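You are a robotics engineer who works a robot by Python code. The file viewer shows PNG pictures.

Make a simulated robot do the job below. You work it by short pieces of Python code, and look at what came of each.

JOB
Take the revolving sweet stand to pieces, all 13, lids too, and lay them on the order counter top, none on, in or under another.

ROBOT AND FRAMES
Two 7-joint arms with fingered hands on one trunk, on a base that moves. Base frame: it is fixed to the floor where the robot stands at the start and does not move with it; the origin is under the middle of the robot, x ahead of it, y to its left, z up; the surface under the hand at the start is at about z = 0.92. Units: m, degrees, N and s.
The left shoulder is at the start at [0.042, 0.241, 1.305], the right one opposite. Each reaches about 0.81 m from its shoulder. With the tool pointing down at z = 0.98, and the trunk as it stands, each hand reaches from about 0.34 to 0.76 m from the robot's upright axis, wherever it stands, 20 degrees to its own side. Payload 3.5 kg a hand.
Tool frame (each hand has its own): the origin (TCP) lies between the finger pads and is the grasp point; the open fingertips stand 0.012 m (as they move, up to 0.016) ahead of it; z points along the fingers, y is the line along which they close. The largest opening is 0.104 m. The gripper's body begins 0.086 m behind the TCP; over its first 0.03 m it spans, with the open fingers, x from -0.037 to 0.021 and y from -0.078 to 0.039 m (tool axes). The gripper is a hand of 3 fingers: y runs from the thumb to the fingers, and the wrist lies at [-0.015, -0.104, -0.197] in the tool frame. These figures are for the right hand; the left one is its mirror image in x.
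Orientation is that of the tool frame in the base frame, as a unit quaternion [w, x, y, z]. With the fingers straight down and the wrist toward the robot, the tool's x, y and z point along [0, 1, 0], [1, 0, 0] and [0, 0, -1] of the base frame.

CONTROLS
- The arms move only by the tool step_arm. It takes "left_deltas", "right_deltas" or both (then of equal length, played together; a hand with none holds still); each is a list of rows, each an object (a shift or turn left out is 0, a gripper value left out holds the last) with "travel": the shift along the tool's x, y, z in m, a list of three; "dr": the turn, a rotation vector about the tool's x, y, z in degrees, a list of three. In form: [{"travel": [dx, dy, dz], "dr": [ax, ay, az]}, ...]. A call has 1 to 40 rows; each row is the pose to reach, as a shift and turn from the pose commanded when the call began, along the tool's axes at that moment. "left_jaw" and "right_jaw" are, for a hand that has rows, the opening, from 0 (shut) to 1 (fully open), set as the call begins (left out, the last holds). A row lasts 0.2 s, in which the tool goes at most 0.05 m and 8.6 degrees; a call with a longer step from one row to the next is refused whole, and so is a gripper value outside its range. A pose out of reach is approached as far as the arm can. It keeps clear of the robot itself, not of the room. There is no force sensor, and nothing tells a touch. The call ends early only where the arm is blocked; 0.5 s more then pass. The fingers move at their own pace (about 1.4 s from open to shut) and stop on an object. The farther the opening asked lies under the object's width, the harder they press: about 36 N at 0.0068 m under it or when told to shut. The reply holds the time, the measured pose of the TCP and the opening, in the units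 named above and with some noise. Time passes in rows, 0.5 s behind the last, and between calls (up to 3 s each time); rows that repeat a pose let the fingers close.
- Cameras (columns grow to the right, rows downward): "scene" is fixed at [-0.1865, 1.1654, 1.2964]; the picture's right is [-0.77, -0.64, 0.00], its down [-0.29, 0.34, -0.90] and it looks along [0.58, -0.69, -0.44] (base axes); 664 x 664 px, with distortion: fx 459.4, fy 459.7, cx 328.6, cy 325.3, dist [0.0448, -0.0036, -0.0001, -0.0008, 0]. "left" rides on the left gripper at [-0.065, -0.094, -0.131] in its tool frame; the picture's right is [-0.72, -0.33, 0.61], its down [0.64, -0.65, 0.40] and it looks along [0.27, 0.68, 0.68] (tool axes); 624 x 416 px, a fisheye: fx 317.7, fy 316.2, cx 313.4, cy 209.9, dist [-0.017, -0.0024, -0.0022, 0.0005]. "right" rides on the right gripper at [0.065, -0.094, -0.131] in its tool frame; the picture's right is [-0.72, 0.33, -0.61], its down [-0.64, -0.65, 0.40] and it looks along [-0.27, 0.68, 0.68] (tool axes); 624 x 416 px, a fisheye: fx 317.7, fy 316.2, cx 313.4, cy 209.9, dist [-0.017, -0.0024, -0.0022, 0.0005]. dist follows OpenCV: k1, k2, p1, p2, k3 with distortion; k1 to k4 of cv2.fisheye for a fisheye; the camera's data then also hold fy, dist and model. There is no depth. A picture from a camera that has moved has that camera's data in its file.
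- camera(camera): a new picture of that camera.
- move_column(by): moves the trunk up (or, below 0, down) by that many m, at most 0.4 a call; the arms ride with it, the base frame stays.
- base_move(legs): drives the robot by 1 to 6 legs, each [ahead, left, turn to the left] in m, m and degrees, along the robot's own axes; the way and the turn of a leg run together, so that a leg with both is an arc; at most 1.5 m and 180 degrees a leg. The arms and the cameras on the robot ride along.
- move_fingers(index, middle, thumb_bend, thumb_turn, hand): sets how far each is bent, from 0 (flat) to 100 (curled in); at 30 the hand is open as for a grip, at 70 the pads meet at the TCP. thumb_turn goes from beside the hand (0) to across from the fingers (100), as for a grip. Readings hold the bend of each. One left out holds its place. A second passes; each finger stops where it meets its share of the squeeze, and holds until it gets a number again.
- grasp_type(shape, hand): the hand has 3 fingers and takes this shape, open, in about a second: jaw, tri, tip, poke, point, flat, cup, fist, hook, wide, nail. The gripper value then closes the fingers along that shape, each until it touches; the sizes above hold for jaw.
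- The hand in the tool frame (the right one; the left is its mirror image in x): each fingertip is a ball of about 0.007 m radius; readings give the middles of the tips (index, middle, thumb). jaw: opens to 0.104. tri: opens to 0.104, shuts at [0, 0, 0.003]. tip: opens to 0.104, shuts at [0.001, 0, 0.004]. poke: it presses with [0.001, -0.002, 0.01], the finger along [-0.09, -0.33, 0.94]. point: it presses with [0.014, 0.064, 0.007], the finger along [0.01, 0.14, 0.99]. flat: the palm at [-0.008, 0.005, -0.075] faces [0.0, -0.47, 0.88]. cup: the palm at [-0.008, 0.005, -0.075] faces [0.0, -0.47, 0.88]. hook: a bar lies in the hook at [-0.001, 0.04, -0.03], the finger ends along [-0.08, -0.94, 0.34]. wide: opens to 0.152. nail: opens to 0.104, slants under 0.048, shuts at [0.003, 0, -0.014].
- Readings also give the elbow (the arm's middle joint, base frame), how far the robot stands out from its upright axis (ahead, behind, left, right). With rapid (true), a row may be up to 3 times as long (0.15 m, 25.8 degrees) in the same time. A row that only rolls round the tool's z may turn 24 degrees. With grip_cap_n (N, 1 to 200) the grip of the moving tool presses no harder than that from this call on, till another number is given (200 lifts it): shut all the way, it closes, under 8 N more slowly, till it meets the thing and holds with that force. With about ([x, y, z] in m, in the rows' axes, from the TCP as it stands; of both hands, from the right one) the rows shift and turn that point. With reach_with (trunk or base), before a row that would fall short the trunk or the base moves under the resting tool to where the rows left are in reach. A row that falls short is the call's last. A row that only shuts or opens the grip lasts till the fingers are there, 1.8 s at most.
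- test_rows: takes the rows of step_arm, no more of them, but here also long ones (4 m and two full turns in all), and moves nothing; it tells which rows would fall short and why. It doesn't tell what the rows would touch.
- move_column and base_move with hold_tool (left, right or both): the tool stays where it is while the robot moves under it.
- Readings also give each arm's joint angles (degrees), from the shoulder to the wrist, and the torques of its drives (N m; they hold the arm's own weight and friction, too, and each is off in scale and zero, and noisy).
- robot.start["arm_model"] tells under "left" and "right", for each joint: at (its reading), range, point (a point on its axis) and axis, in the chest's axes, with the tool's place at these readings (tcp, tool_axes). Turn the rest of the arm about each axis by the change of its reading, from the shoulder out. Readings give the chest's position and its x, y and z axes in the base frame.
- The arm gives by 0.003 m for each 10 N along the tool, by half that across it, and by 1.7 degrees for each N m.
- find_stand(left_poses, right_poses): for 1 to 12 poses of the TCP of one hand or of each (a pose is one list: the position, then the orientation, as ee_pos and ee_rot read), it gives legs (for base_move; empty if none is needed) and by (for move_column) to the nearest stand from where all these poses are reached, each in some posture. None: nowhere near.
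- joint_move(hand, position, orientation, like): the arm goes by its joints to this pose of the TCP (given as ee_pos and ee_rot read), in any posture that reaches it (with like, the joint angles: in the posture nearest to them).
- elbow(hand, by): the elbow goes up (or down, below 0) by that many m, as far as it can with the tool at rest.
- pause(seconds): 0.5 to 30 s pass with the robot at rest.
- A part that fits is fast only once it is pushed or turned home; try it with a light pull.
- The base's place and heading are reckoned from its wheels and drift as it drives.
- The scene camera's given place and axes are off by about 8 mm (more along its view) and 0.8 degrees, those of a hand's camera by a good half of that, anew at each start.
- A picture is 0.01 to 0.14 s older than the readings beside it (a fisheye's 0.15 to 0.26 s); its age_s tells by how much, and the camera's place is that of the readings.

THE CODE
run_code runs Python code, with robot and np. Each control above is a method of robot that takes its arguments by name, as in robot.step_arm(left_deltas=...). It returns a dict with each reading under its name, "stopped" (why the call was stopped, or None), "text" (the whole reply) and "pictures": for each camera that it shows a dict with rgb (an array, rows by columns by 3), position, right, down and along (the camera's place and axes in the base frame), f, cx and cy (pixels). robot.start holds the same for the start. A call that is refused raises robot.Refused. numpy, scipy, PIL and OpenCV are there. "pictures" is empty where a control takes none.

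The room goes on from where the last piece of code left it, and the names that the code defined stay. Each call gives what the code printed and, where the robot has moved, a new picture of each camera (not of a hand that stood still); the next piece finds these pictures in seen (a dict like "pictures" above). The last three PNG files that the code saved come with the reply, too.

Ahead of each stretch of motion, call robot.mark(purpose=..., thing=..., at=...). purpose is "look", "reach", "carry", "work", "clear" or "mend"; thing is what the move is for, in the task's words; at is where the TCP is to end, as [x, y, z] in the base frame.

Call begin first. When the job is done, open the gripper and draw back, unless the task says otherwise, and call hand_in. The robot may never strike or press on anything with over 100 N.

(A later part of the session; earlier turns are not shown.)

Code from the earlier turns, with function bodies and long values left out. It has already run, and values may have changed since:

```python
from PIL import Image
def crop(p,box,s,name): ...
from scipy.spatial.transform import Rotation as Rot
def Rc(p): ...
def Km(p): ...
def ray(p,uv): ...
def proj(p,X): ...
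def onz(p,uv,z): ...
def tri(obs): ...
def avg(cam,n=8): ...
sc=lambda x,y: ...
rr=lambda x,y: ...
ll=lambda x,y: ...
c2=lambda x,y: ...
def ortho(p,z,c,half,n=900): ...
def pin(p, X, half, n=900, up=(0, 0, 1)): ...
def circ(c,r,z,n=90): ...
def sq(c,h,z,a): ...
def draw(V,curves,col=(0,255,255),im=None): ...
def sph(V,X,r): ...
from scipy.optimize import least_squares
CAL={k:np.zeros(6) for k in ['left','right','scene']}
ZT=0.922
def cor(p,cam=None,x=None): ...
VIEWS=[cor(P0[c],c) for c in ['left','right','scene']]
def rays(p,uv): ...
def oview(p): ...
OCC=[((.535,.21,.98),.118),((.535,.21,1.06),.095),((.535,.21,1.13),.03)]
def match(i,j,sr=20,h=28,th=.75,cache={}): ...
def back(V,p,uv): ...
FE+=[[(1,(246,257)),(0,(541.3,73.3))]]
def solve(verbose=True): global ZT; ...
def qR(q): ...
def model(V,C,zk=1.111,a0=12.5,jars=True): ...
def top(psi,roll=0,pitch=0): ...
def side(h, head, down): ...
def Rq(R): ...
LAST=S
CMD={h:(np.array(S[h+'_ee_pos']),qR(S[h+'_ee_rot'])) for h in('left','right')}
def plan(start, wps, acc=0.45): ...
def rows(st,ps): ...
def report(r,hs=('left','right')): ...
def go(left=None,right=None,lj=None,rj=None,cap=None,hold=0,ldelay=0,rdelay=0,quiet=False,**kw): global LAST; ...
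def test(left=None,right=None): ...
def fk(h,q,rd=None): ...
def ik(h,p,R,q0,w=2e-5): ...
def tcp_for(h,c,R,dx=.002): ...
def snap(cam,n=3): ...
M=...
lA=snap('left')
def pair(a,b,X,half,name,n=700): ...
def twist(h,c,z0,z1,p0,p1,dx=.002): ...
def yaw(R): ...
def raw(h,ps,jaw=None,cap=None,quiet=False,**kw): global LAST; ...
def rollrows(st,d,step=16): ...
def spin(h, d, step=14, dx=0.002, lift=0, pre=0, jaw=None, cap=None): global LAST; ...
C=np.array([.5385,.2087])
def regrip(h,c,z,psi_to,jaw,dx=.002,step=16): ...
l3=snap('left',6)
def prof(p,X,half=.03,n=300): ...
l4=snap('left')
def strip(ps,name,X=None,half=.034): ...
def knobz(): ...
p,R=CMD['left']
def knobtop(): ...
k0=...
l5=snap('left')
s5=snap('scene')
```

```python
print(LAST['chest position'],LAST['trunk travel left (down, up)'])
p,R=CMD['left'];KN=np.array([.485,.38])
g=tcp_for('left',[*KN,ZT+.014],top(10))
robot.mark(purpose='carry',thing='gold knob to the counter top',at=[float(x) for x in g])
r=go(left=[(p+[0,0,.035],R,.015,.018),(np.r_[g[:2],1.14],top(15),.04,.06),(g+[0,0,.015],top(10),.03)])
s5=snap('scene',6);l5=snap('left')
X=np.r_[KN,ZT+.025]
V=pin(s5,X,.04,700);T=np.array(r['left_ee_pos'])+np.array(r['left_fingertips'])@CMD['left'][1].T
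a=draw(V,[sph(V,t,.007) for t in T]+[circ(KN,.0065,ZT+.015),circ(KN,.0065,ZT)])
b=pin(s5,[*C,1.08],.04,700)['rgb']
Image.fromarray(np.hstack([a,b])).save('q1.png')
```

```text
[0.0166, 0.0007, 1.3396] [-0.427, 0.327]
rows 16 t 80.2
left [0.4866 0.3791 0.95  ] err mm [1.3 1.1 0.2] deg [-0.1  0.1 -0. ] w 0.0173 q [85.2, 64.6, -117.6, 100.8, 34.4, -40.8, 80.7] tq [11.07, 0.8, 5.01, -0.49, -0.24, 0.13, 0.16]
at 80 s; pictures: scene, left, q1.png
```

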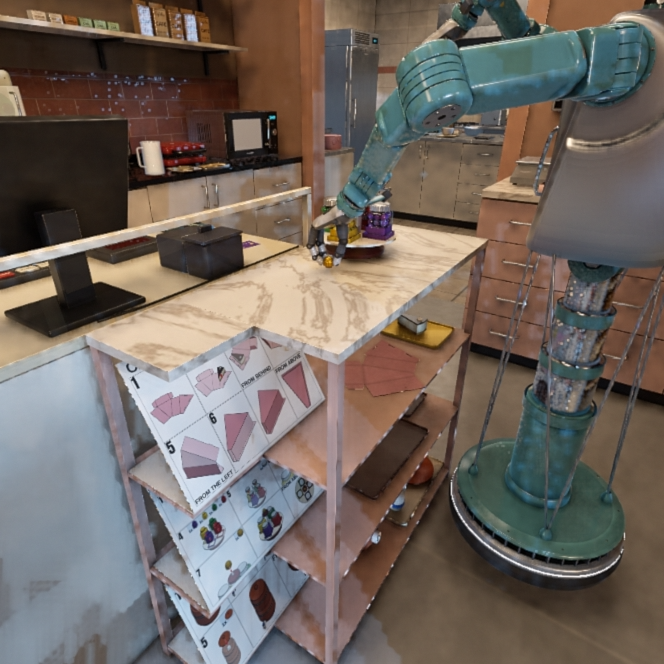

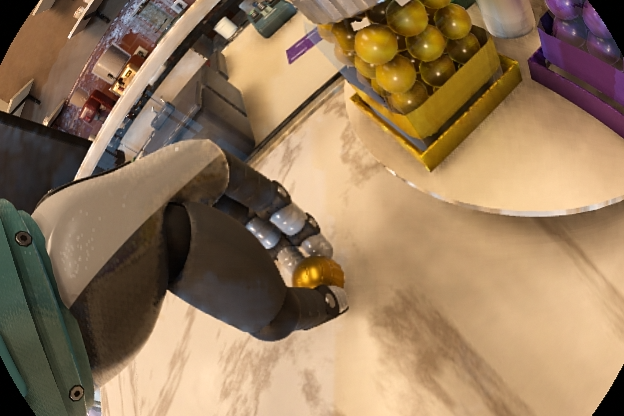

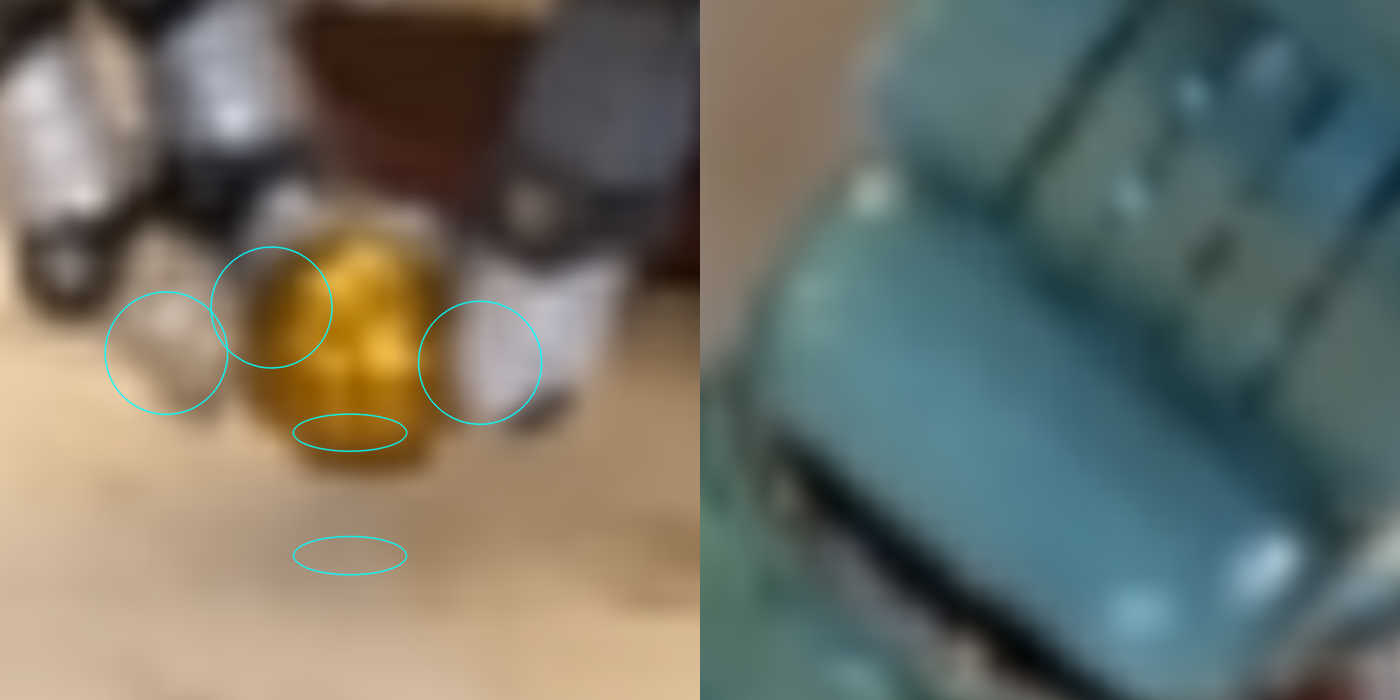

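```python
p,R=CMD['left']
r=go(left=[(p+[0,0,-.013],R,.006)])
s5=snap('scene',6)
V=pin(s5,X,.04,700);a=draw(V,[circ(KN,.008,ZT)]);Image.fromarray(a).save('q1.png')
```

```text
rows 3 t 81.2
left [0.4863 0.3778 0.9383] err mm [ 1.  -0.2  1.5] deg [-0.1  0.2 -0. ] w 0.0173 q [82.9, 63.4, -117.1, 98.9, 32.5, -39.8, 82.4] tq [10.79, 1.39, 5.13, -0.11, -0.4, 0.27, 0.14]
at 81 s; pictures: scene, left, q1.png
```

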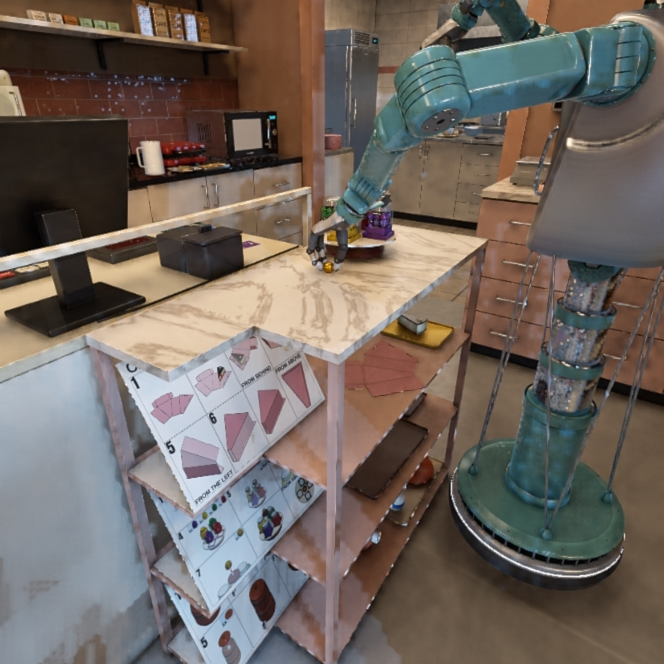

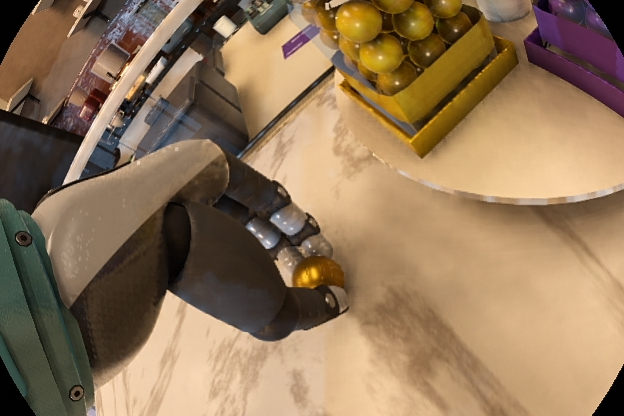

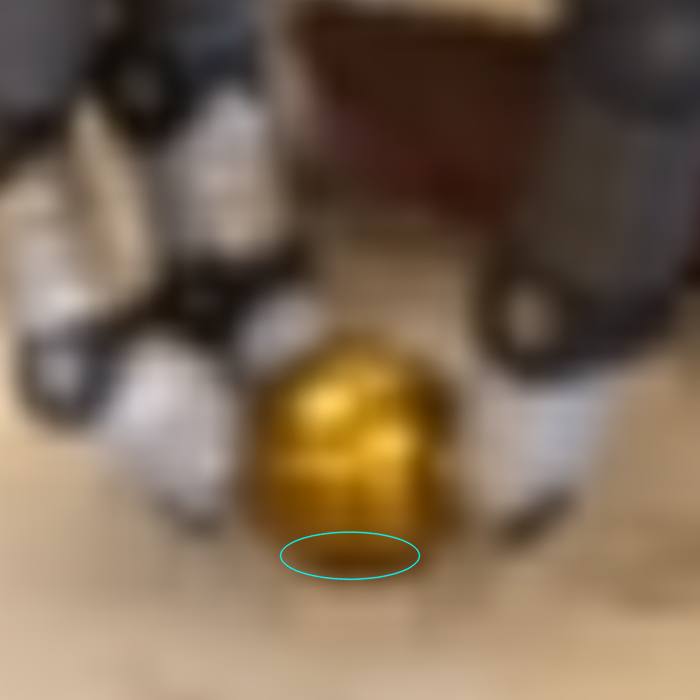

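```python
p,R=CMD['left']
r=go(left=[(p+[0,0,-.002],R,.004)])
def meas(h,n=10):
    ps=[robot.camera(camera=h)['pictures'][h] for i in range(n)]
    return np.mean([x['position'] for x in ps],0),np.std([x['position'] for x in ps],0)
print(meas('left'),CMD['left'][0]+CMD['left'][1]@[-.065,-.094,-.131])
```

```text
rows 1 t 81.7
left [0.4858 0.3776 0.936 ] err mm [ 0.5 -0.4  1.2] deg [-0.1  0.1 -0. ] w 0.0176 q [82.8, 63.4, -117.1, 98.8, 32.3, -39.7, 82.5] tq [10.39, 1.78, 4.33, -0.16, -0.28, 0.16, 0.09]
(array([0.4059, 0.2986, 1.0687]), array([0., 0., 0.])) [0.4041 0.2977 1.0658]
at 82 s; pictures: scene
```

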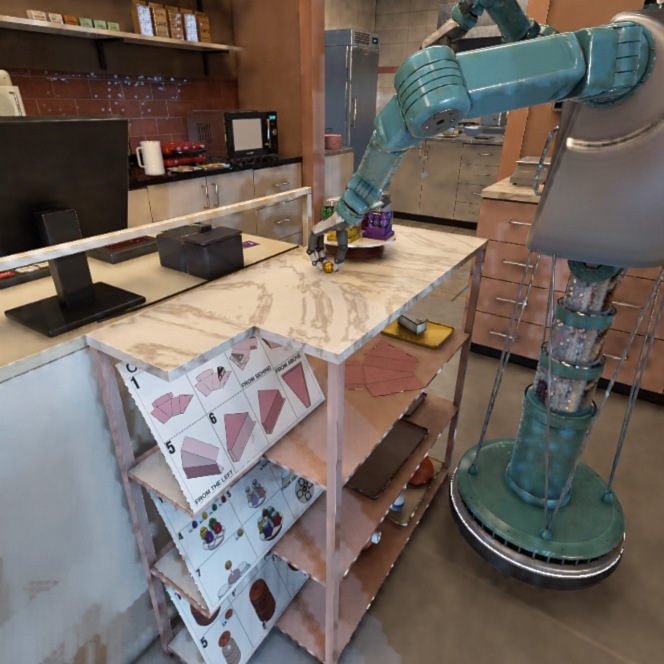

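```python
print(l5['raw']['position'][2]-.9498, seen['scene']['age_s'])
s6=snap('scene',6);l6=snap('left')
print(l6['raw']['position'][2]-CMD['left'][0][2],CMD['left'][0])
pair(s5,s6,X,.04,'q1.png')
VIEWS+= [l3,lA,l5]
OCC+=[((.485,.38,1.0),.07)]
OV=[oview(x) for x in VIEWS]
M+=[m for m in [match(5,0,8),match(5,3,8),match(5,1,8),match(6,3,8),match(6,5,8),match(7,0,10),match(7,2,10,th=.65),match(5,2,10,th=.65)] if m]
solve()
```

```text
0.13319999999999999 0.048
0.13388356871921037 [0.4853 0.378  0.9348]
left [ 2.1939 -1.674   2.9735] [ 0.0094 -0.0012  0.197 ] sd [0.7636 0.9477 1.0725]
right [-1.3211  0.7903  0.1941] [-0.0039  0.6879 -0.3175] sd [1.3603 1.2238 1.7084]
scene [-1.2427  6.2108 -6.8768] [-0.1345 -0.3164 -0.6626] sd [4.5273 2.7462 4.4597]
ZT 0.9173078807461714 0.001980580175949809
(0, 1, 29, 0.4)
(0, 2, 86, 0.52)
(1, 2, 11, 0.61)
(3, 0, 28, 0.2)
(3, 1, 36, 0.31)
(3, 2, 7, 0.8)
(4, 1, 72, 0.12)
(4, 3, 44, 0.32)
(5, 0, 5, 0.64)
(5, 3, 9, 0.73)
(5, 1, 14, 0.34)
(6, 3, 39, 0.11)
(6, 5, 4, 0.61)
(5, 2, 13, 0.67)
(array([0.5402, 0.2083, 1.1065]), [0.3, 0.4, 0.4, 0.6])
(array([0.526 , 0.2732, 1.0496]), [0.6, 0.2, 0.1, 0.5])
(array([0.4746, 0.1938, 1.0508]), [0.4, 0.5, 0.4, 0.2])
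(array([0.5543, 0.1429, 1.0509]), [0.8, 0.5, 0.6, 1.0])
(array([0.6047, 0.223 , 1.0503]), [0.7, 0.5, 0.9])
(array([ 0.7141, -0.1025,  0.9145]), [1.4, 0.5, 1.1])
('tip', array([0.    , 0.0008, 0.0004]))
('tip', array([-0.0001,  0.0005,  0.0002]))
('tip', array([-0.0004,  0.0007, -0.0008]))
('tip', array([-0.0002,  0.0001, -0.0003]))
at 82 s; pictures: q1.png
```

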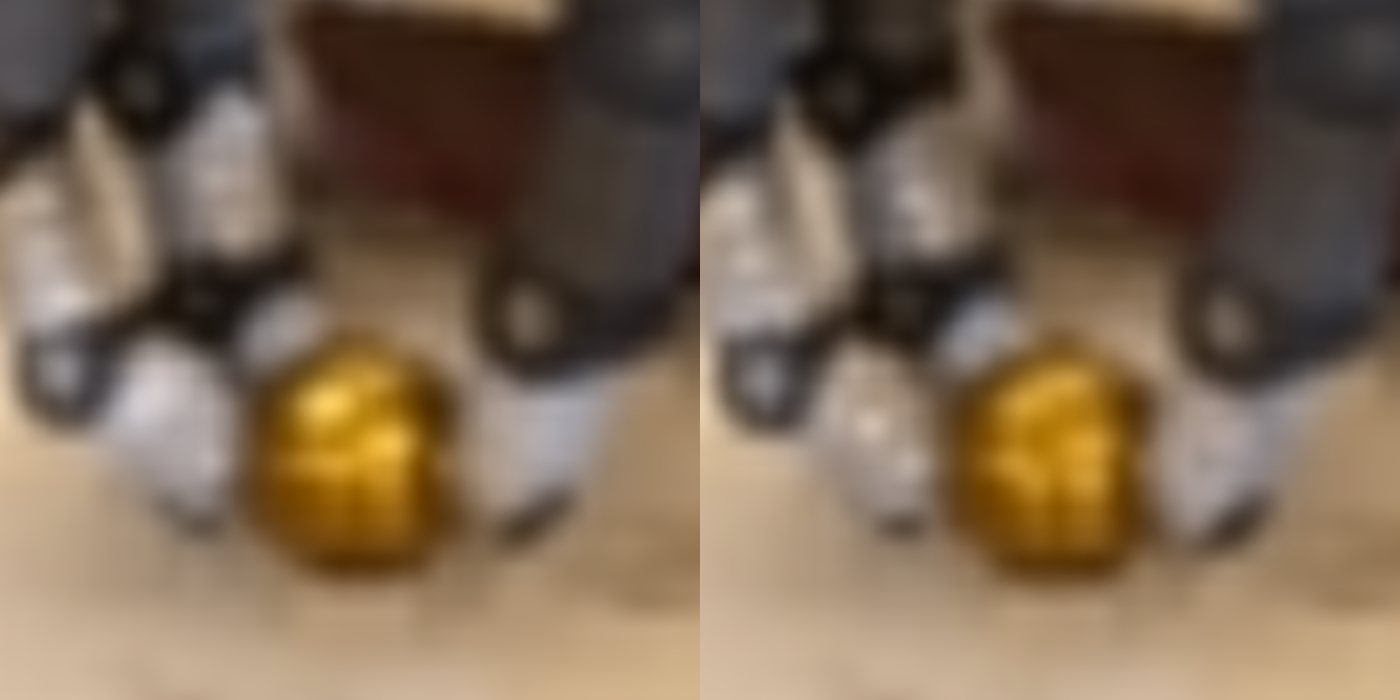

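```python
import inspect
VIEWS=VIEWS[:7];M=[m for m in M if 7 not in m[:2]]
_ls=least_squares
def least_squares(f,x0,**k):
    if len(x0)>20:
        g=lambda x:np.r_[f(x),(x[18]-.9197)/.0006]
        return _ls(g,x0,**k)
    return _ls(f,x0,**k)
solve(False);print(ZT,CAL)
LID={}
for k,nm in enumerate(['knob','yel','pur','red','grn']):
    LID[nm]=tri([(cor(VIEWS[i]),uv) for i,uv in FE[k]])[0];print(nm,LID[nm])
p,R=CMD['left']
robot.mark(purpose='clear',thing='gold knob',at=[float(x) for x in p+[0,0,.05]])
go(left=[],lj=.42)
PD=-20
g=tcp_for('left',[*C,1.090],top(PD))
robot.mark(purpose='reach',thing='red disc of the sweet stand',at=[float(x) for x in g])
r=go(left=[(p+[0,0,.03],R,.02,.01),(np.r_[p[:2],1.16],R,.04,.07),(g+[0,0,.07],top(PD),.04,.025),(g+[0,0,.04],top(PD),.02)],lj=.75)
s5=snap('scene',6);l5=snap('left')
V=pin(l5,[*C,1.085],.05,800);a=draw(V,[circ(C,.0275,1.0895),circ(C,.0275,1.082)])
V=pin(s5,[*C,1.085],.05,800);b=draw(V,[circ(C,.0275,1.0895),circ(C,.0275,1.082)])
Image.fromarray(np.hstack([a,b])).save('q1.png')
```

```text
0.9194955406665153 {'left': array([ 0.002 , -0.0019,  0.0023,  0.0006, -0.0005,  0.003 ]), 'right': array([-0.0014,  0.0009, -0.0005,  0.0008,  0.0121, -0.0047]), 'scene': array([-0.0006,  0.004 , -0.0045, -0.0022, -0.0056, -0.0116])}
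knob [0.5398 0.2082 1.1079]
yel [0.5257 0.273  1.0513]
pur [0.4744 0.1938 1.0527]
red [0.5535 0.143  1.0531]
grn [0.6035 0.2229 1.0522]
rows 1 t 83.1
left [0.4846 0.3774 0.9355] err mm [-0.7 -0.6  0.7] deg [-0.1  0.2 -0. ] w 0.0435 q [82.6, 63.3, -117.0, 98.8, 32.2, -39.7, 82.7] tq [11.19, 1.57, 4.53, -0.17, -0.32, 0.2, 0.09]
rows 12 t 85.9
left [0.5376 0.2065 1.1293] err mm [-0.2 -0.3 -0.7] deg [ 0.1 -0.1 -0.1] w 0.0779 q [99.1, 50.4, -100.8, 102.3, 69.7, -53.0, 40.3] tq [13.23, 0.23, 5.54, -0.33, -0.27, 0.54, 0.14]
at 86 s; pictures: scene, left, q1.png
```

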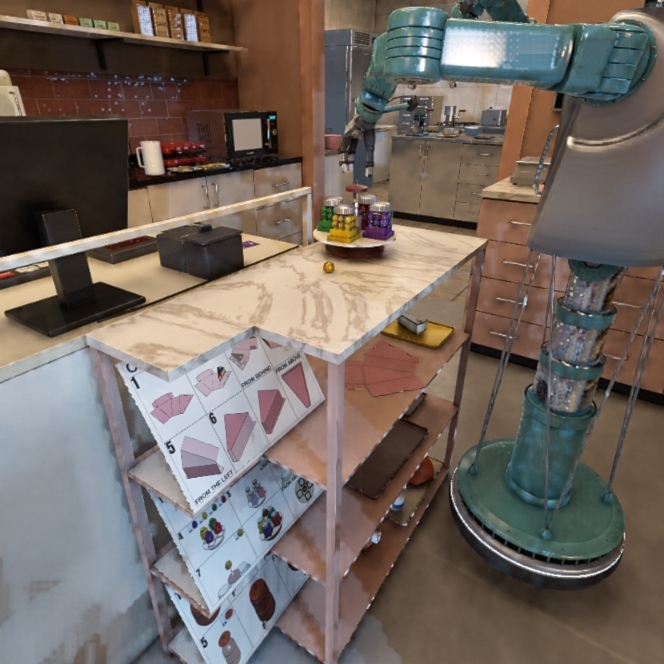

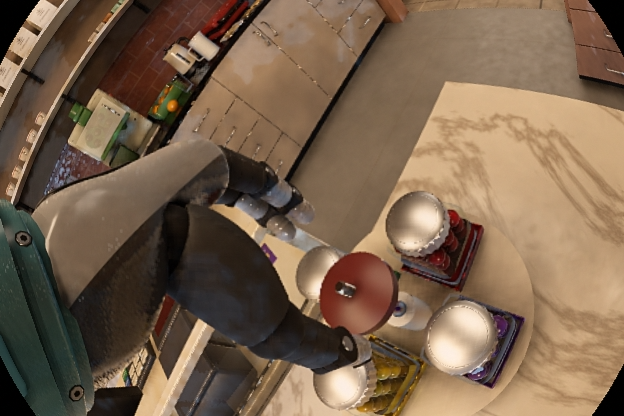

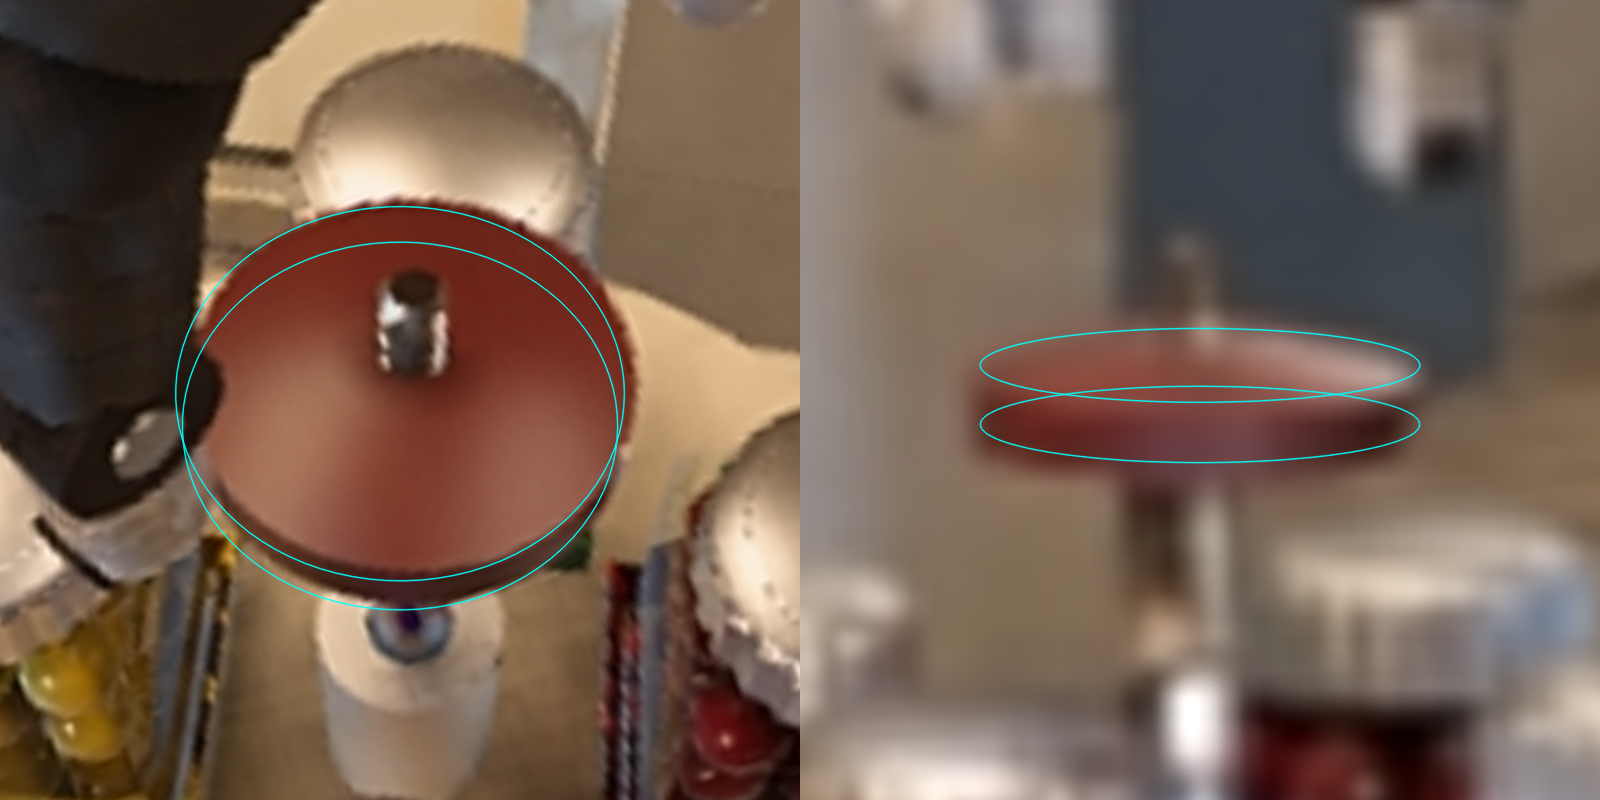

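```python
C=np.array([.5396,.2078])
g=tcp_for('left',[*C,1.0882],top(PD))
robot.mark(purpose='reach',thing='red disc of the sweet stand',at=[float(x) for x in g])
go(left=[(g,top(PD),.02)])
r=go(left=[],lj=0,cap=12);print(r['left_fingertips'])
robot.mark(purpose='carry',thing='red disc off the spindle',at=[float(x) for x in g+[0,0,.03]])
r=go(left=[(g+[0,0,.006],top(PD),.004)])
s6=snap('scene',4);l6=snap('left')
pair(s5,s6,[*C,1.085],.05,'q1.png')
```

```text
rows 3 t 86.8
left [0.5385 0.2059 1.0884] err mm [-0.4 -0.   0.2] deg [ 0.1 -0.1 -0.1] w 0.0779 q [94.1, 49.7, -101.9, 101.4, 64.1, -49.3, 42.7] tq [13.22, 0.56, 5.49, -0.62, -0.31, 0.55, 0.1]
rows 1 t 88.6
left [0.5383 0.2061 1.0885] err mm [-0.6  0.2  0.3] deg [ 0.1 -0.1 -0.1] w 0.0476 q [94.1, 49.8, -101.8, 101.4, 64.1, -49.3, 42.7] tq [13.76, 0.4, 5.75, -0.34, -0.22, 0.45, 0.09]
[[-0.0056, 0.0297, 0.0042], [0.0112, 0.0319, 0.0035], [-0.0006, -0.033, 0.003]]
rows 2 t 89.3
left [0.5382 0.206  1.0927] err mm [-0.7  0.1 -1.5] deg [ 0.1 -0.1 -0.1] w 0.0466 q [94.6, 49.9, -101.5, 101.5, 64.8, -49.9, 42.3] tq [14.53, 0.6, 5.88, -0.23, -0.21, 0.49, 0.08]
at 89 s; pictures: scene, left, q1.png
```

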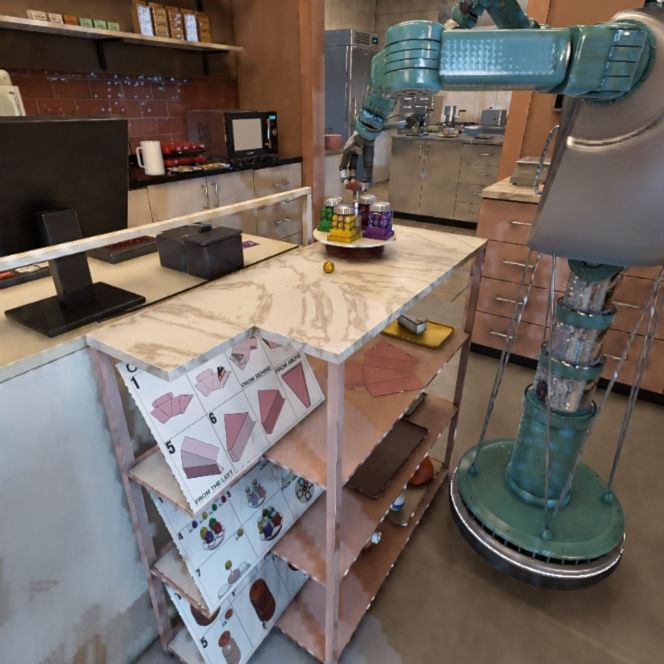

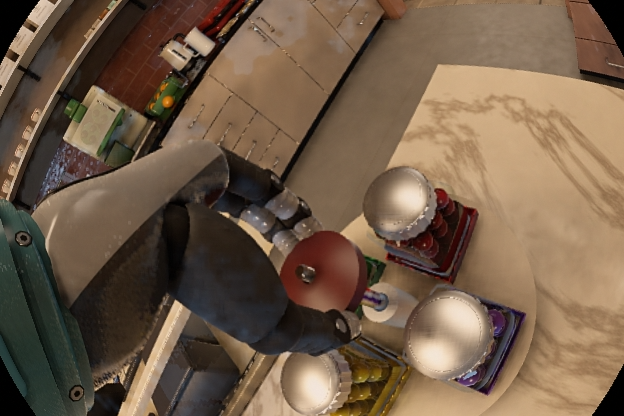

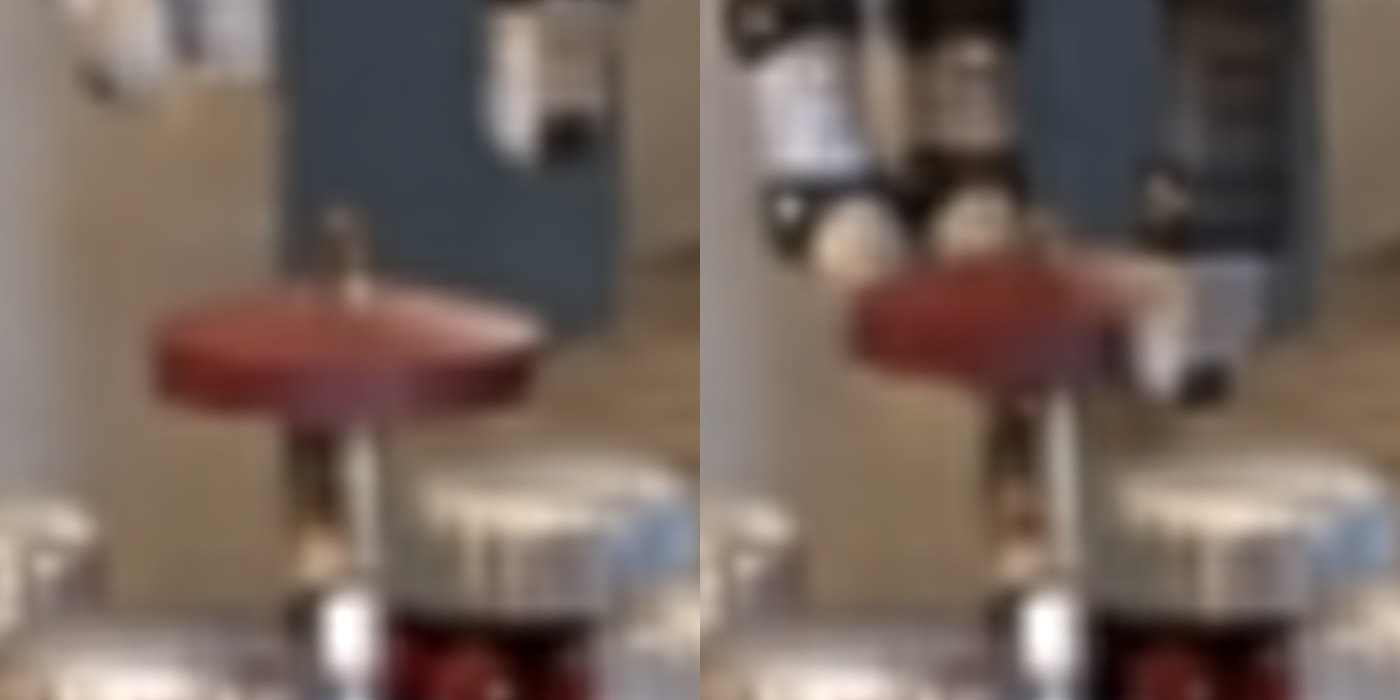

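```python
p,R=CMD['left'];DS=np.array([.385,.375])
g=tcp_for('left',[*DS,ZT+.0112],top(PD))
robot.mark(purpose='carry',thing='red disc to the counter top',at=[float(x) for x in g])
r=go(left=[(p+[0,0,.018],R,.008),(p+[0,0,.05],R,.02,.02),(np.r_[g[:2],1.13],R,.04,.07),(g+[0,0,.015],R,.035),(g,R,.006)])
s6=snap('scene',4);l6=snap('left')
V=pin(s6,[*DS,ZT+.01],.05,700);Image.fromarray(draw(V,[circ(DS,.0275,ZT)])).save('q1.png')
```

```text
rows 18 t 93.4
left [0.3837 0.3736 0.9317] err mm [-0.6  0.5  1. ] deg [ 0.  -0.3 -0.1] w 0.046 q [75.8, 80.2, -115.7, 110.5, 35.1, -19.6, 46.9] tq [5.59, 3.58, 3.54, 1.06, -0.09, 0.24, 0.11]
at 93 s; pictures: scene, left, q1.png
```

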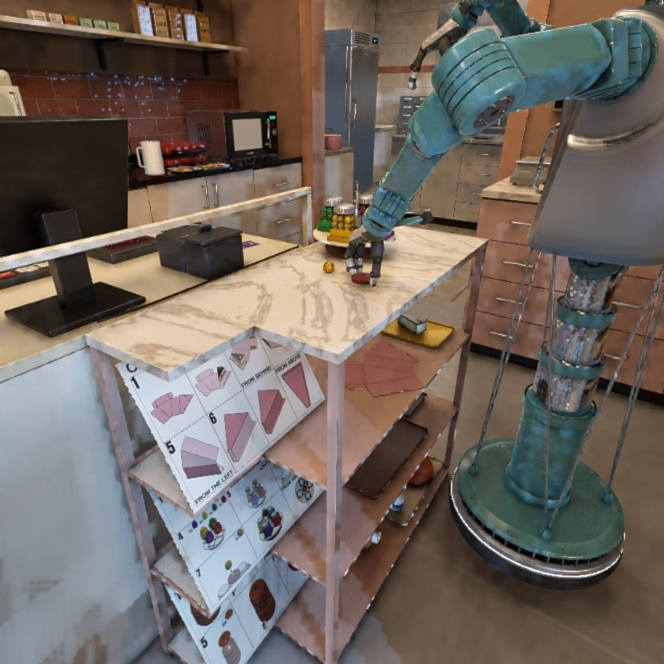

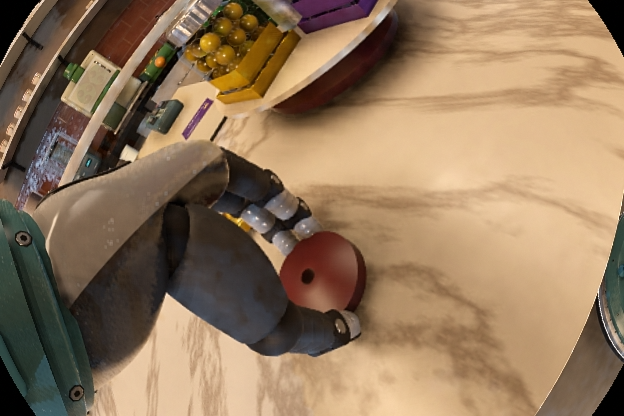

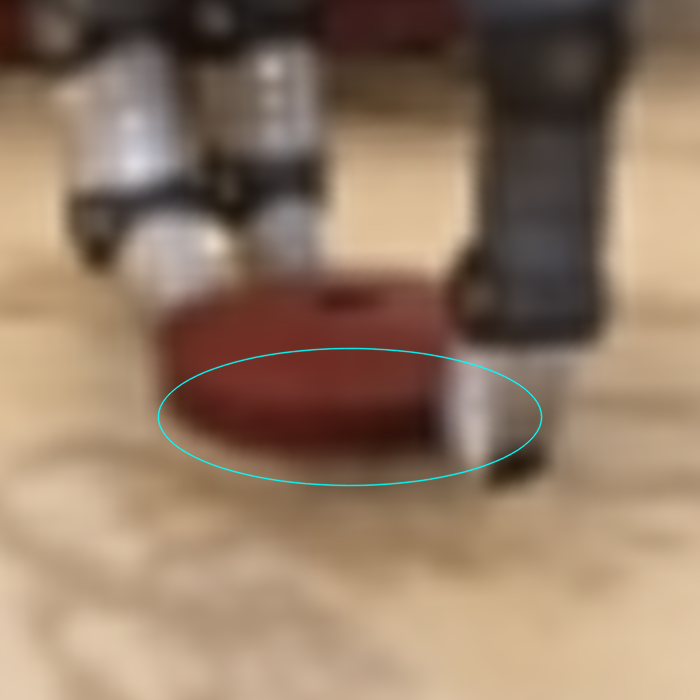

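```python
def model2(V,C,a0=12.5,zt=.9705):
    cs=[circ(C,.015,1.019),circ(C,.11,zt),circ(C,.078,ZT+.004),circ(C,.078,.950)]
    for k in range(4):
        a=a0+90*k;c=C+.0665*np.array([np.cos(np.radians(a)),np.sin(np.radians(a))])
        cs+=[circ(c,.024,1.052),circ(c,.024,1.038),sq(c,.031,zt,a),sq(c,.031,zt+.009,a),sq(c,.026,zt+.024,a)]
    return cs
l6=snap('left',6)
V=pin(l6,[.52,.25,.99],.11,1000);Image.fromarray(np.hstack([V['rgb'],draw(V,model2(V,C))])).save('q1.png')
for c in [(.50,.035),(.40,.05),(.52,-.05),(.41,-.04),(.6,0.)]:
    q=np.array(LAST['left_joint angles']);out=[]
    for seq in ((-40,-70,-100,-115,-130,-145),(-40,-10,20,40,55,70)):
        q=np.array(LAST['left_joint angles'])
        for psi in seq:
            q,e=ik('left',np.r_[c,.998],top(psi),q);out.append((psi,int(q[3]),round(e,3)))
    print(c,out)
```

```text
(0.5, 0.035) [(-40, 93, np.float64(0.0)), (-70, 81, np.float64(0.0)), (-100, 61, np.float64(0.0)), (-115, 47, np.float64(0.0)), (-130, 26, np.float64(0.0)), (-145, 11, np.float64(0.01)), (-40, 93, np.float64(0.0)), (-10, 96, np.float64(0.0)), (20, 90, np.float64(0.0)), (40, 80, np.float64(0.0)), (55, 71, np.float64(0.0)), (70, 60, np.float64(0.0))]
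(0.4, 0.05) [(-40, 118, np.float64(0.0)), (-70, 109, np.float64(0.0)), (-100, 95, np.float64(0.0)), (-115, 87, np.float64(0.0)), (-130, 80, np.float64(0.0)), (-145, 72, np.float64(0.0)), (-40, 118, np.float64(0.0)), (-10, 120, np.float64(0.0)), (20, 113, np.float64(0.0)), (40, 105, np.float64(0.0)), (55, 98, np.float64(0.0)), (70, 91, np.float64(0.0))]
(0.52, -0.05) [(-40, 78, np.float64(0.0)), (-70, 65, np.float64(0.0)), (-100, 35, np.float64(0.0)), (-115, 11, np.float64(0.009)), (-130, 11, np.float64(0.026)), (-145, 11, np.float64(0.041)), (-40, 78, np.float64(0.0)), (-10, 78, np.float64(0.0)), (20, 67, np.float64(0.0)), (40, 53, np.float64(0.0)), (55, 35, np.float64(0.0)), (70, 34, np.float64(0.018))]
(0.41, -0.04) [(-40, 106, np.float64(0.0)), (-70, 99, np.float64(0.0)), (-100, 84, np.float64(0.0)), (-115, 75, np.float64(0.0)), (-130, 65, np.float64(0.0)), (-145, 54, np.float64(0.0)), (-40, 106, np.float64(0.0)), (-10, 105, np.float64(0.0)), (20, 96, np.float64(0.0)), (40, 86, np.float64(0.0)), (55, 77, np.float64(0.0)), (70, 67, np.float64(0.0))]
(0.6, 0.0) [(-40, 55, np.float64(0.0)), (-70, 25, np.float64(0.0)), (-100, 11, np.float64(0.032)), (-115, 11, np.float64(0.05)), (-130, 11, np.float64(0.065)), (-145, 11, np.float64(0.079)), (-40, 55, np.float64(0.0)), (-10, 61, np.float64(0.0)), (20, 50, np.float64(0.0)), (40, 26, np.float64(0.0)), (55, 17, np.float64(0.015)), (70, 17, np.float64(0.032))]
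at 93 s; pictures: q1.png
```

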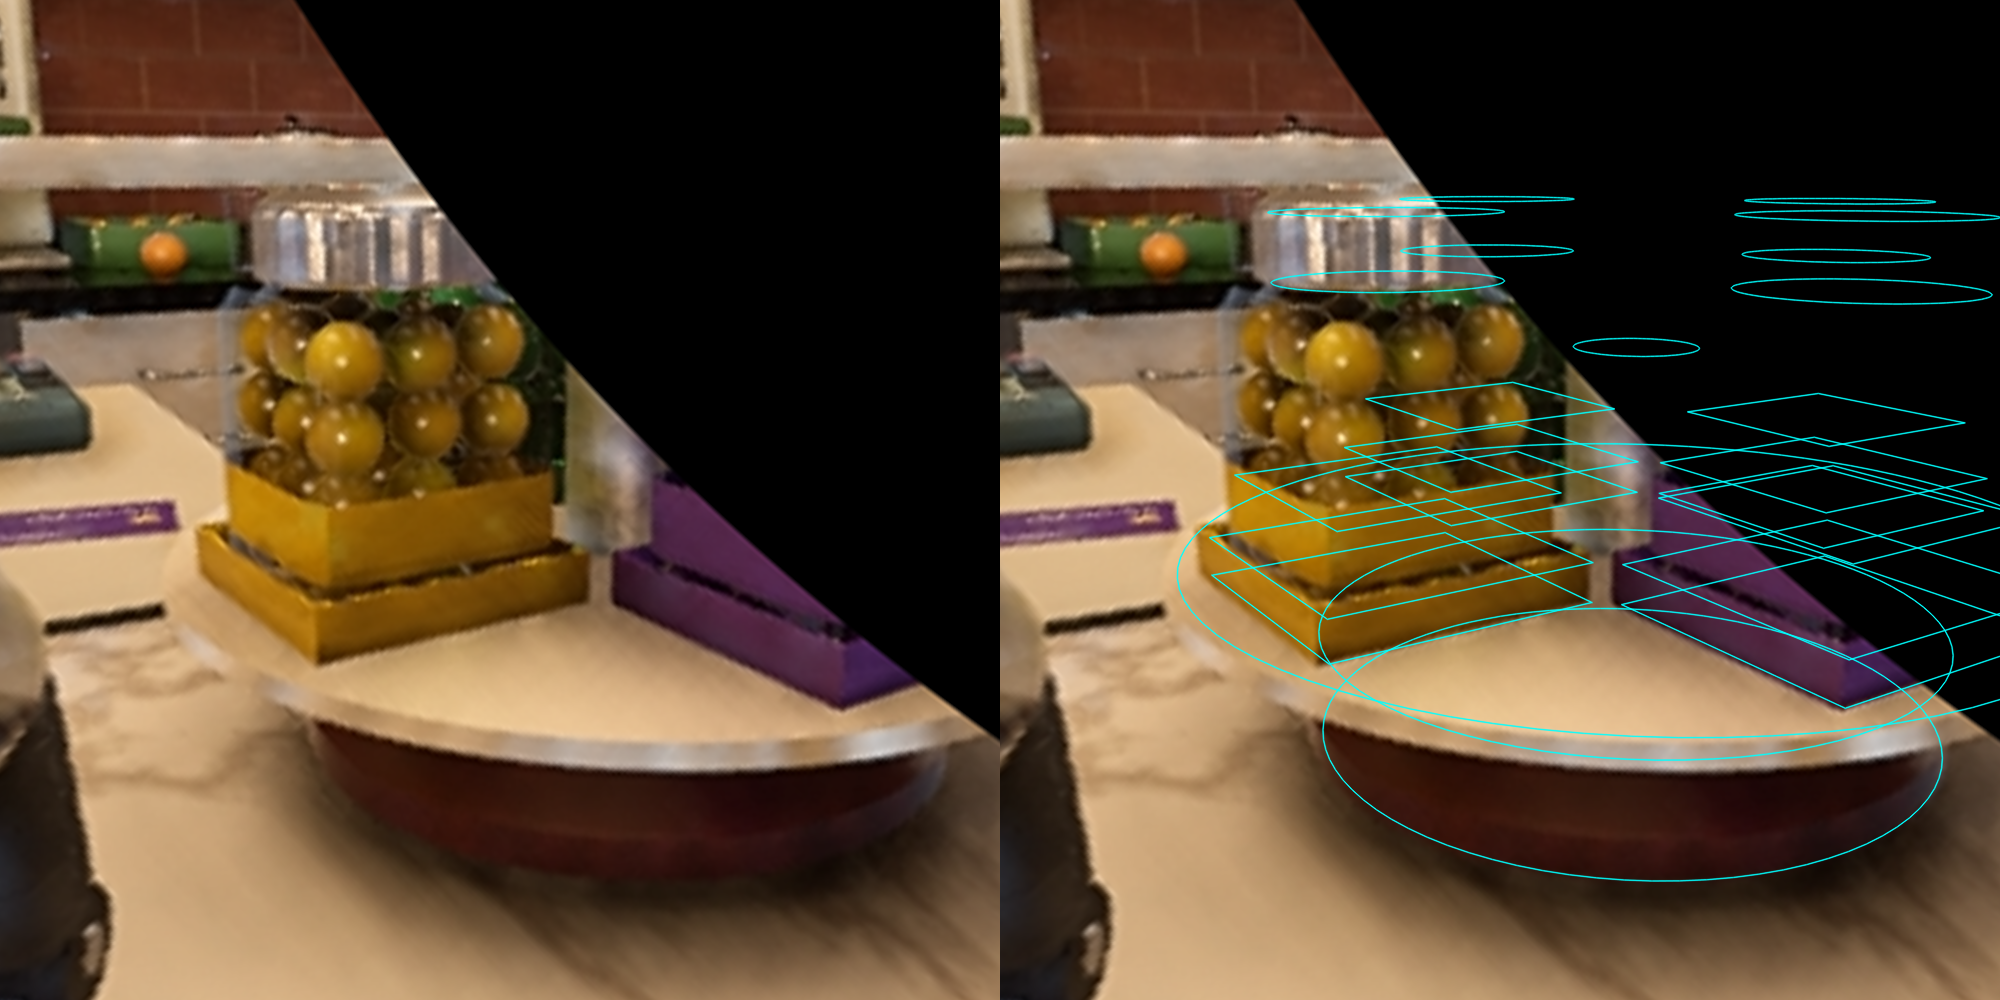

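```python
SP=[np.array(x) for x in [(.49,.045),(.50,-.045),(.378,.055),(.385,-.035)]]
RH=side('right',90,20);ZH=.954;ZL=ZT+(1.049-.9705)
def hold_pose(c,back=0): return np.r_[c,ZH]-RH[:,2]*back
up=np.array([0,0,1.])
for k,c in enumerate(SP):
    L=[(CMD['left'][0]+.2*up,CMD['left'][1]),(np.r_[c,1.1],top(-60))]+[(np.r_[c,ZL],top(a)) for a in (-105,-60,-15,30,65)]
    Rr=[(hold_pose(SP[0],.09)+.1*up,side('right',90,45)),(hold_pose(c,.07),RH)]+[(hold_pose(c),RH)]*5
    print(k);test(left=L,right=Rr)
q=np.array(LAST['right_joint angles'])
for t in np.linspace(0,1,8):
    q,e=ik('right',CMD['right'][0]*(1-t)+t*hold_pose(SP[0],.07),side('right',90,90-70*t),q);print(np.round(q),round(e,4),fk('right',q)[2][3])
for c in SP:
    q,e=ik('right',hold_pose(c),RH,q);print(np.round(q),round(e,4),fk('right',q)[2][3])
```

```text
0
every row is in reach
left fingertips at the last pose, as now bent (base frame): [[0.508, 0.069, 0.994], [0.493, 0.077, 0.994], [0.476, 0.015, 0.995]]
right fingertips at the last pose, as now bent (base frame): [[0.548, 0.05, 0.96], [0.549, 0.045, 0.944], [0.431, 0.047, 0.955]]
1
every row is in reach
left fingertips at the last pose, as now bent (base frame): [[0.518, -0.021, 0.994], [0.503, -0.013, 0.994], [0.486, -0.075, 0.995]]
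right fingertips at the last pose, as now bent (base frame): [[0.558, -0.04, 0.96], [0.559, -0.045, 0.944], [0.441, -0.043, 0.955]]
2
every row is in reach
left fingertips at the last pose, as now bent (base frame): [[0.396, 0.079, 0.994], [0.381, 0.087, 0.994], [0.364, 0.025, 0.995]]
right fingertips at the last pose, as now bent (base frame): [[0.436, 0.06, 0.96], [0.437, 0.055, 0.944], [0.319, 0.057, 0.955]]
3
every row is in reach
left fingertips at the last pose, as now bent (base frame): [[0.403, -0.011, 0.994], [0.388, -0.003, 0.994], [0.371, -0.065, 0.995]]
right fingertips at the last pose, as now bent (base frame): [[0.443, -0.03, 0.96], [0.444, -0.035, 0.944], [0.326, -0.033, 0.955]]
[ 103.   16.  -70.   95. -115.  103. -108.] 0.0 [ 0.3264 -0.2971  1.4061]
[  94.   23.  -69.  104. -119.   95. -102.] 0.0 [ 0.3243 -0.332   1.3587]
[  84.   29.  -68.  111. -124.   84.  -97.] 0.0 [ 0.311  -0.3639  1.3102]
[  73.   35.  -68.  114. -131.   71.  -94.] 0.0 [ 0.2875 -0.3906  1.2635]
[  62.   39.  -67.  114. -138.   55.  -92.] 0.0 [ 0.2577 -0.4089  1.2216]
[  51.   40.  -67.  109. -143.   38.  -91.] 0.0 [ 0.2277 -0.4158  1.1851]
[  43.   39.  -67.   99. -143.   19.  -93.] 0.0 [ 0.2058 -0.4106  1.1566]
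[  41.   36.  -75.   84. -143.   -4.  -90.] 0.0 [ 0.2054 -0.3943  1.1425]
[  37.   23.  -70.   76. -146.   -1.  -94.] 0.0 [ 0.2074 -0.3353  1.1101]
[  45.   36.  -82.   77. -146.  -12.  -83.] 0.0 [ 0.2145 -0.3939  1.1504]
[  10.   23.  -51.   98. -154.   11. -109.] 0.0 [ 0.09   -0.34    1.0602]
[  15.   41.  -58.  101. -147.    0. -102.] 0.0 [ 0.1049 -0.4195  1.1065]
at 93 s; pictures: scene
```

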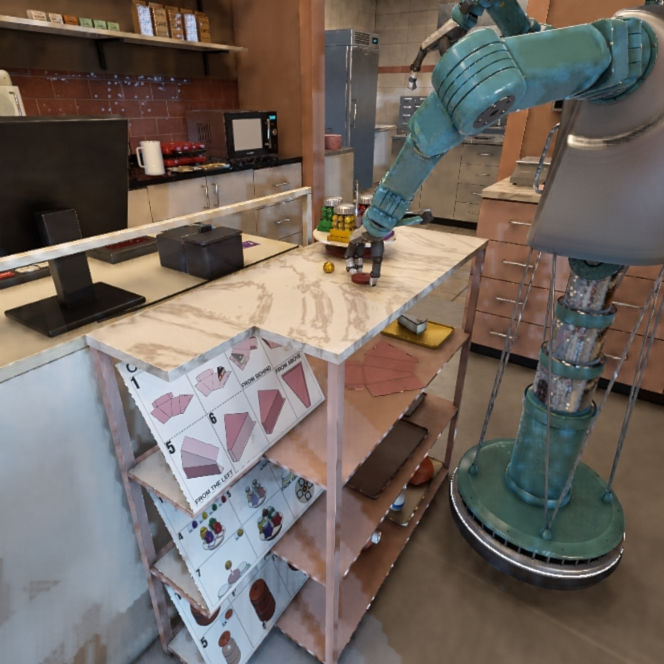

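```python
for H_,d in ((70,20),(75,25),(80,30),(105,20),(90,12)):
    Rh=side('right',H_,d);q=np.array(LAST['right_joint angles']);print(H_,d)
    for t in np.linspace(0,1,6):
        Rt=top(0)@Rot.from_rotvec(t*Rot.from_matrix(top(0).T@Rh).as_rotvec()).as_matrix()
        q,e=ik('right',CMD['right'][0]*(1-t)+t*(np.r_[SP[0],ZH]-.07*Rh[:,2]),Rt,q)
    print('  pre',np.round(q))
    for c in SP:
        q,e=ik('right',np.r_[c,ZH],Rh,q);print('  ',np.round(q),round(e,4),fk('right',q)[2][3],fk('right',q)[2][5])
```

```text
70 20
  pre [  -2.    4.  -19.  100. -149.   23. -132.]
   [   4.   -5.  -22.   85. -152.   17. -136.] 0.0 [ 0.0699 -0.2038  1.0426] [ 0.3267 -0.0983  1.0073]
   [   6.   12.  -24.   90. -138.   16. -134.] 0.0 [ 0.0793 -0.2913  1.0458] [ 0.3367 -0.1883  1.0073]
   [ -18.   -8.  -22.  102. -153.   16. -146.] 0.0 [-0.0423 -0.1892  1.0532] [ 0.2147 -0.0883  1.0073]
   [ -17.    8.  -19.  108. -141.   17. -142.] 0.0 [-0.0375 -0.2752  1.0494] [ 0.2217 -0.1783  1.0073]
75 25
  pre [   6.   14.  -28.  101. -155.   27. -118.]
   [   7.   -1.  -25.   87. -154.   24. -133.] 0.0 [ 0.0874 -0.2231  1.0433] [ 0.3412 -0.1068  1.0237]
   [   9.   15.  -26.   90. -137.   22. -134.] 0.0 [ 0.0958 -0.3077  1.052 ] [ 0.3512 -0.1968  1.0237]
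   [ -16.   -8.  -21.  105. -154.   26. -149.] 0.0 [-0.0341 -0.1875  1.0514] [ 0.2292 -0.0968  1.0237]
   [ -15.    7.  -16.  110. -139.   27. -148.] 0.0 [-0.03   -0.2699  1.047 ] [ 0.2362 -0.1868  1.0237]
80 30
  pre [  16.   23.  -39.  101. -156.   30. -107.]
   [  13.    5.  -32.   88. -155.   28. -125.] 0.0 [ 0.115  -0.2542  1.0492] [ 0.3562 -0.1126  1.0396]
   [  15.   21.  -33.   91. -138.   25. -128.] 0.0 [ 0.1218 -0.3361  1.0668] [ 0.3662 -0.2025  1.0396]
   [ -13.   -7.  -21.  107. -156.   35. -149.] 0.0 [-0.0205 -0.1931  1.0475] [ 0.2442 -0.1026  1.0395]
   [ -13.    7.  -15.  112. -141.   36. -150.] 0.0 [-0.0173 -0.2714  1.0446] [ 0.2512 -0.1925  1.0396]
105 20
  pre [  28.   18.  -32.   73.  -90.   43. -172.]
   [  29.   14.  -42.   70.  -90.   34. -172.] 0.0191 [ 0.1885 -0.2933  1.0849] [ 0.4273 -0.1583  1.0293]
   [  26.   20.  -31.   74.  -90.   43. -172.] 0.0303 [ 0.1711 -0.3325  1.0862] [ 0.432  -0.242   1.0411]
   [  15.   22.  -47.   90.  -91.   25. -172.] 0.0006 [ 0.118 -0.334  1.065] [ 0.3262 -0.1558  1.008 ]
   [   8.   28.  -32.   96.  -90.   36. -172.] 0.0144 [ 0.0866 -0.3706  1.0723] [ 0.3291 -0.2393  1.0246]
90 12
  pre [  41.   33.  -79.   76. -144.  -18.  -84.]
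   [  38.   22.  -75.   69. -145.  -14.  -89.] 0.0 [ 0.2118 -0.3277  1.1104] [ 0.3856 -0.1511  0.9803]
   [  43.   33.  -83.   69. -146.  -24.  -78.] 0.0 [ 0.2141 -0.3814  1.1406] [ 0.3956 -0.2411  0.9803]
   [  13.   25.  -57.   92. -153.   -3. -102.] 0.0 [ 0.1031 -0.3461  1.0653] [ 0.2736 -0.1411  0.9802]
   [  18.   40.  -62.   95. -150.  -12.  -93.] 0.0 [ 0.1127 -0.4161  1.1064] [ 0.2806 -0.2311  0.9803]
at 93 s; pictures: none, as the robot has not moved
```

```python
RH=side('right',80,20)
p,R=CMD['left']
robot.mark(purpose='clear',thing='red disc',at=[float(x) for x in p+[0,0,.05]])
go(left=[],lj=.68)
PG=-5
g=tcp_for('left',[*LID['red'][:2],1.049],top(PG))
robot.mark(purpose='reach',thing='lid of the red jar (right hand gets ready to hold the jar)',at=[float(x) for x in g])
hp=hold_pose(SP[0],.075)
r=go(left=[(p+[0,0,.03],R,.02,.01),(np.r_[p[:2],1.155],R,.04,.08),(np.r_[g[:2],1.155],top(PG),.04,.035),(g+[0,0,.035],top(PG),.025)],
     right=[(hp+[0,-.01,.07],side('right',82,30),.04,.04),(hp,RH,.025)],rj=.78)
s5=snap('scene',4);l5=snap('left');r5=snap('right')
c=LID['red'][:2]
V=pin(l5,[*c,1.045],.06,800);a=draw(V,[circ(c,.024,1.052),circ(c,.024,1.038)])
V=pin(r5,[*c,1.0],.1,800);b=draw(V,model2(V,C))
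Image.fromarray(np.hstack([a,b])).save('q1.png')
```

```text
rows 1 t 94.9
left [0.3833 0.3737 0.9312] err mm [-1.   0.6  0.5] deg [ 0.  -0.3 -0.1] w 0.0744 q [75.6, 80.2, -115.6, 110.5, 35.0, -19.6, 47.1] tq [6.62, 2.56, 3.77, 0.69, -0.03, 0.31, 0.07]
rows 16 t 98.5
left [0.5534 0.1416 1.0835] err mm [ 0.1  0.6 -0.5] deg [-0.1 -0.1  0.1] w 0.0712 q [93.9, 35.5, -102.9, 97.8, 53.8, -60.9, 70.3] tq [14.94, 0.57, 5.37, -0.08, -0.46, 0.34, 0.14]
right [ 0.4782 -0.0238  0.9811] err mm [0.4 0.6 1.4] deg [-0.   0.   0.1] w 0.0824 q [19.5, 30.1, -48.7, 94.8, -160.9, 10.6, -88.4] tq [7.57, 1.9, 4.76, 4.35, -0.24, -0.76, -0.1]
at 99 s; pictures: scene, right, left, q1.png
```

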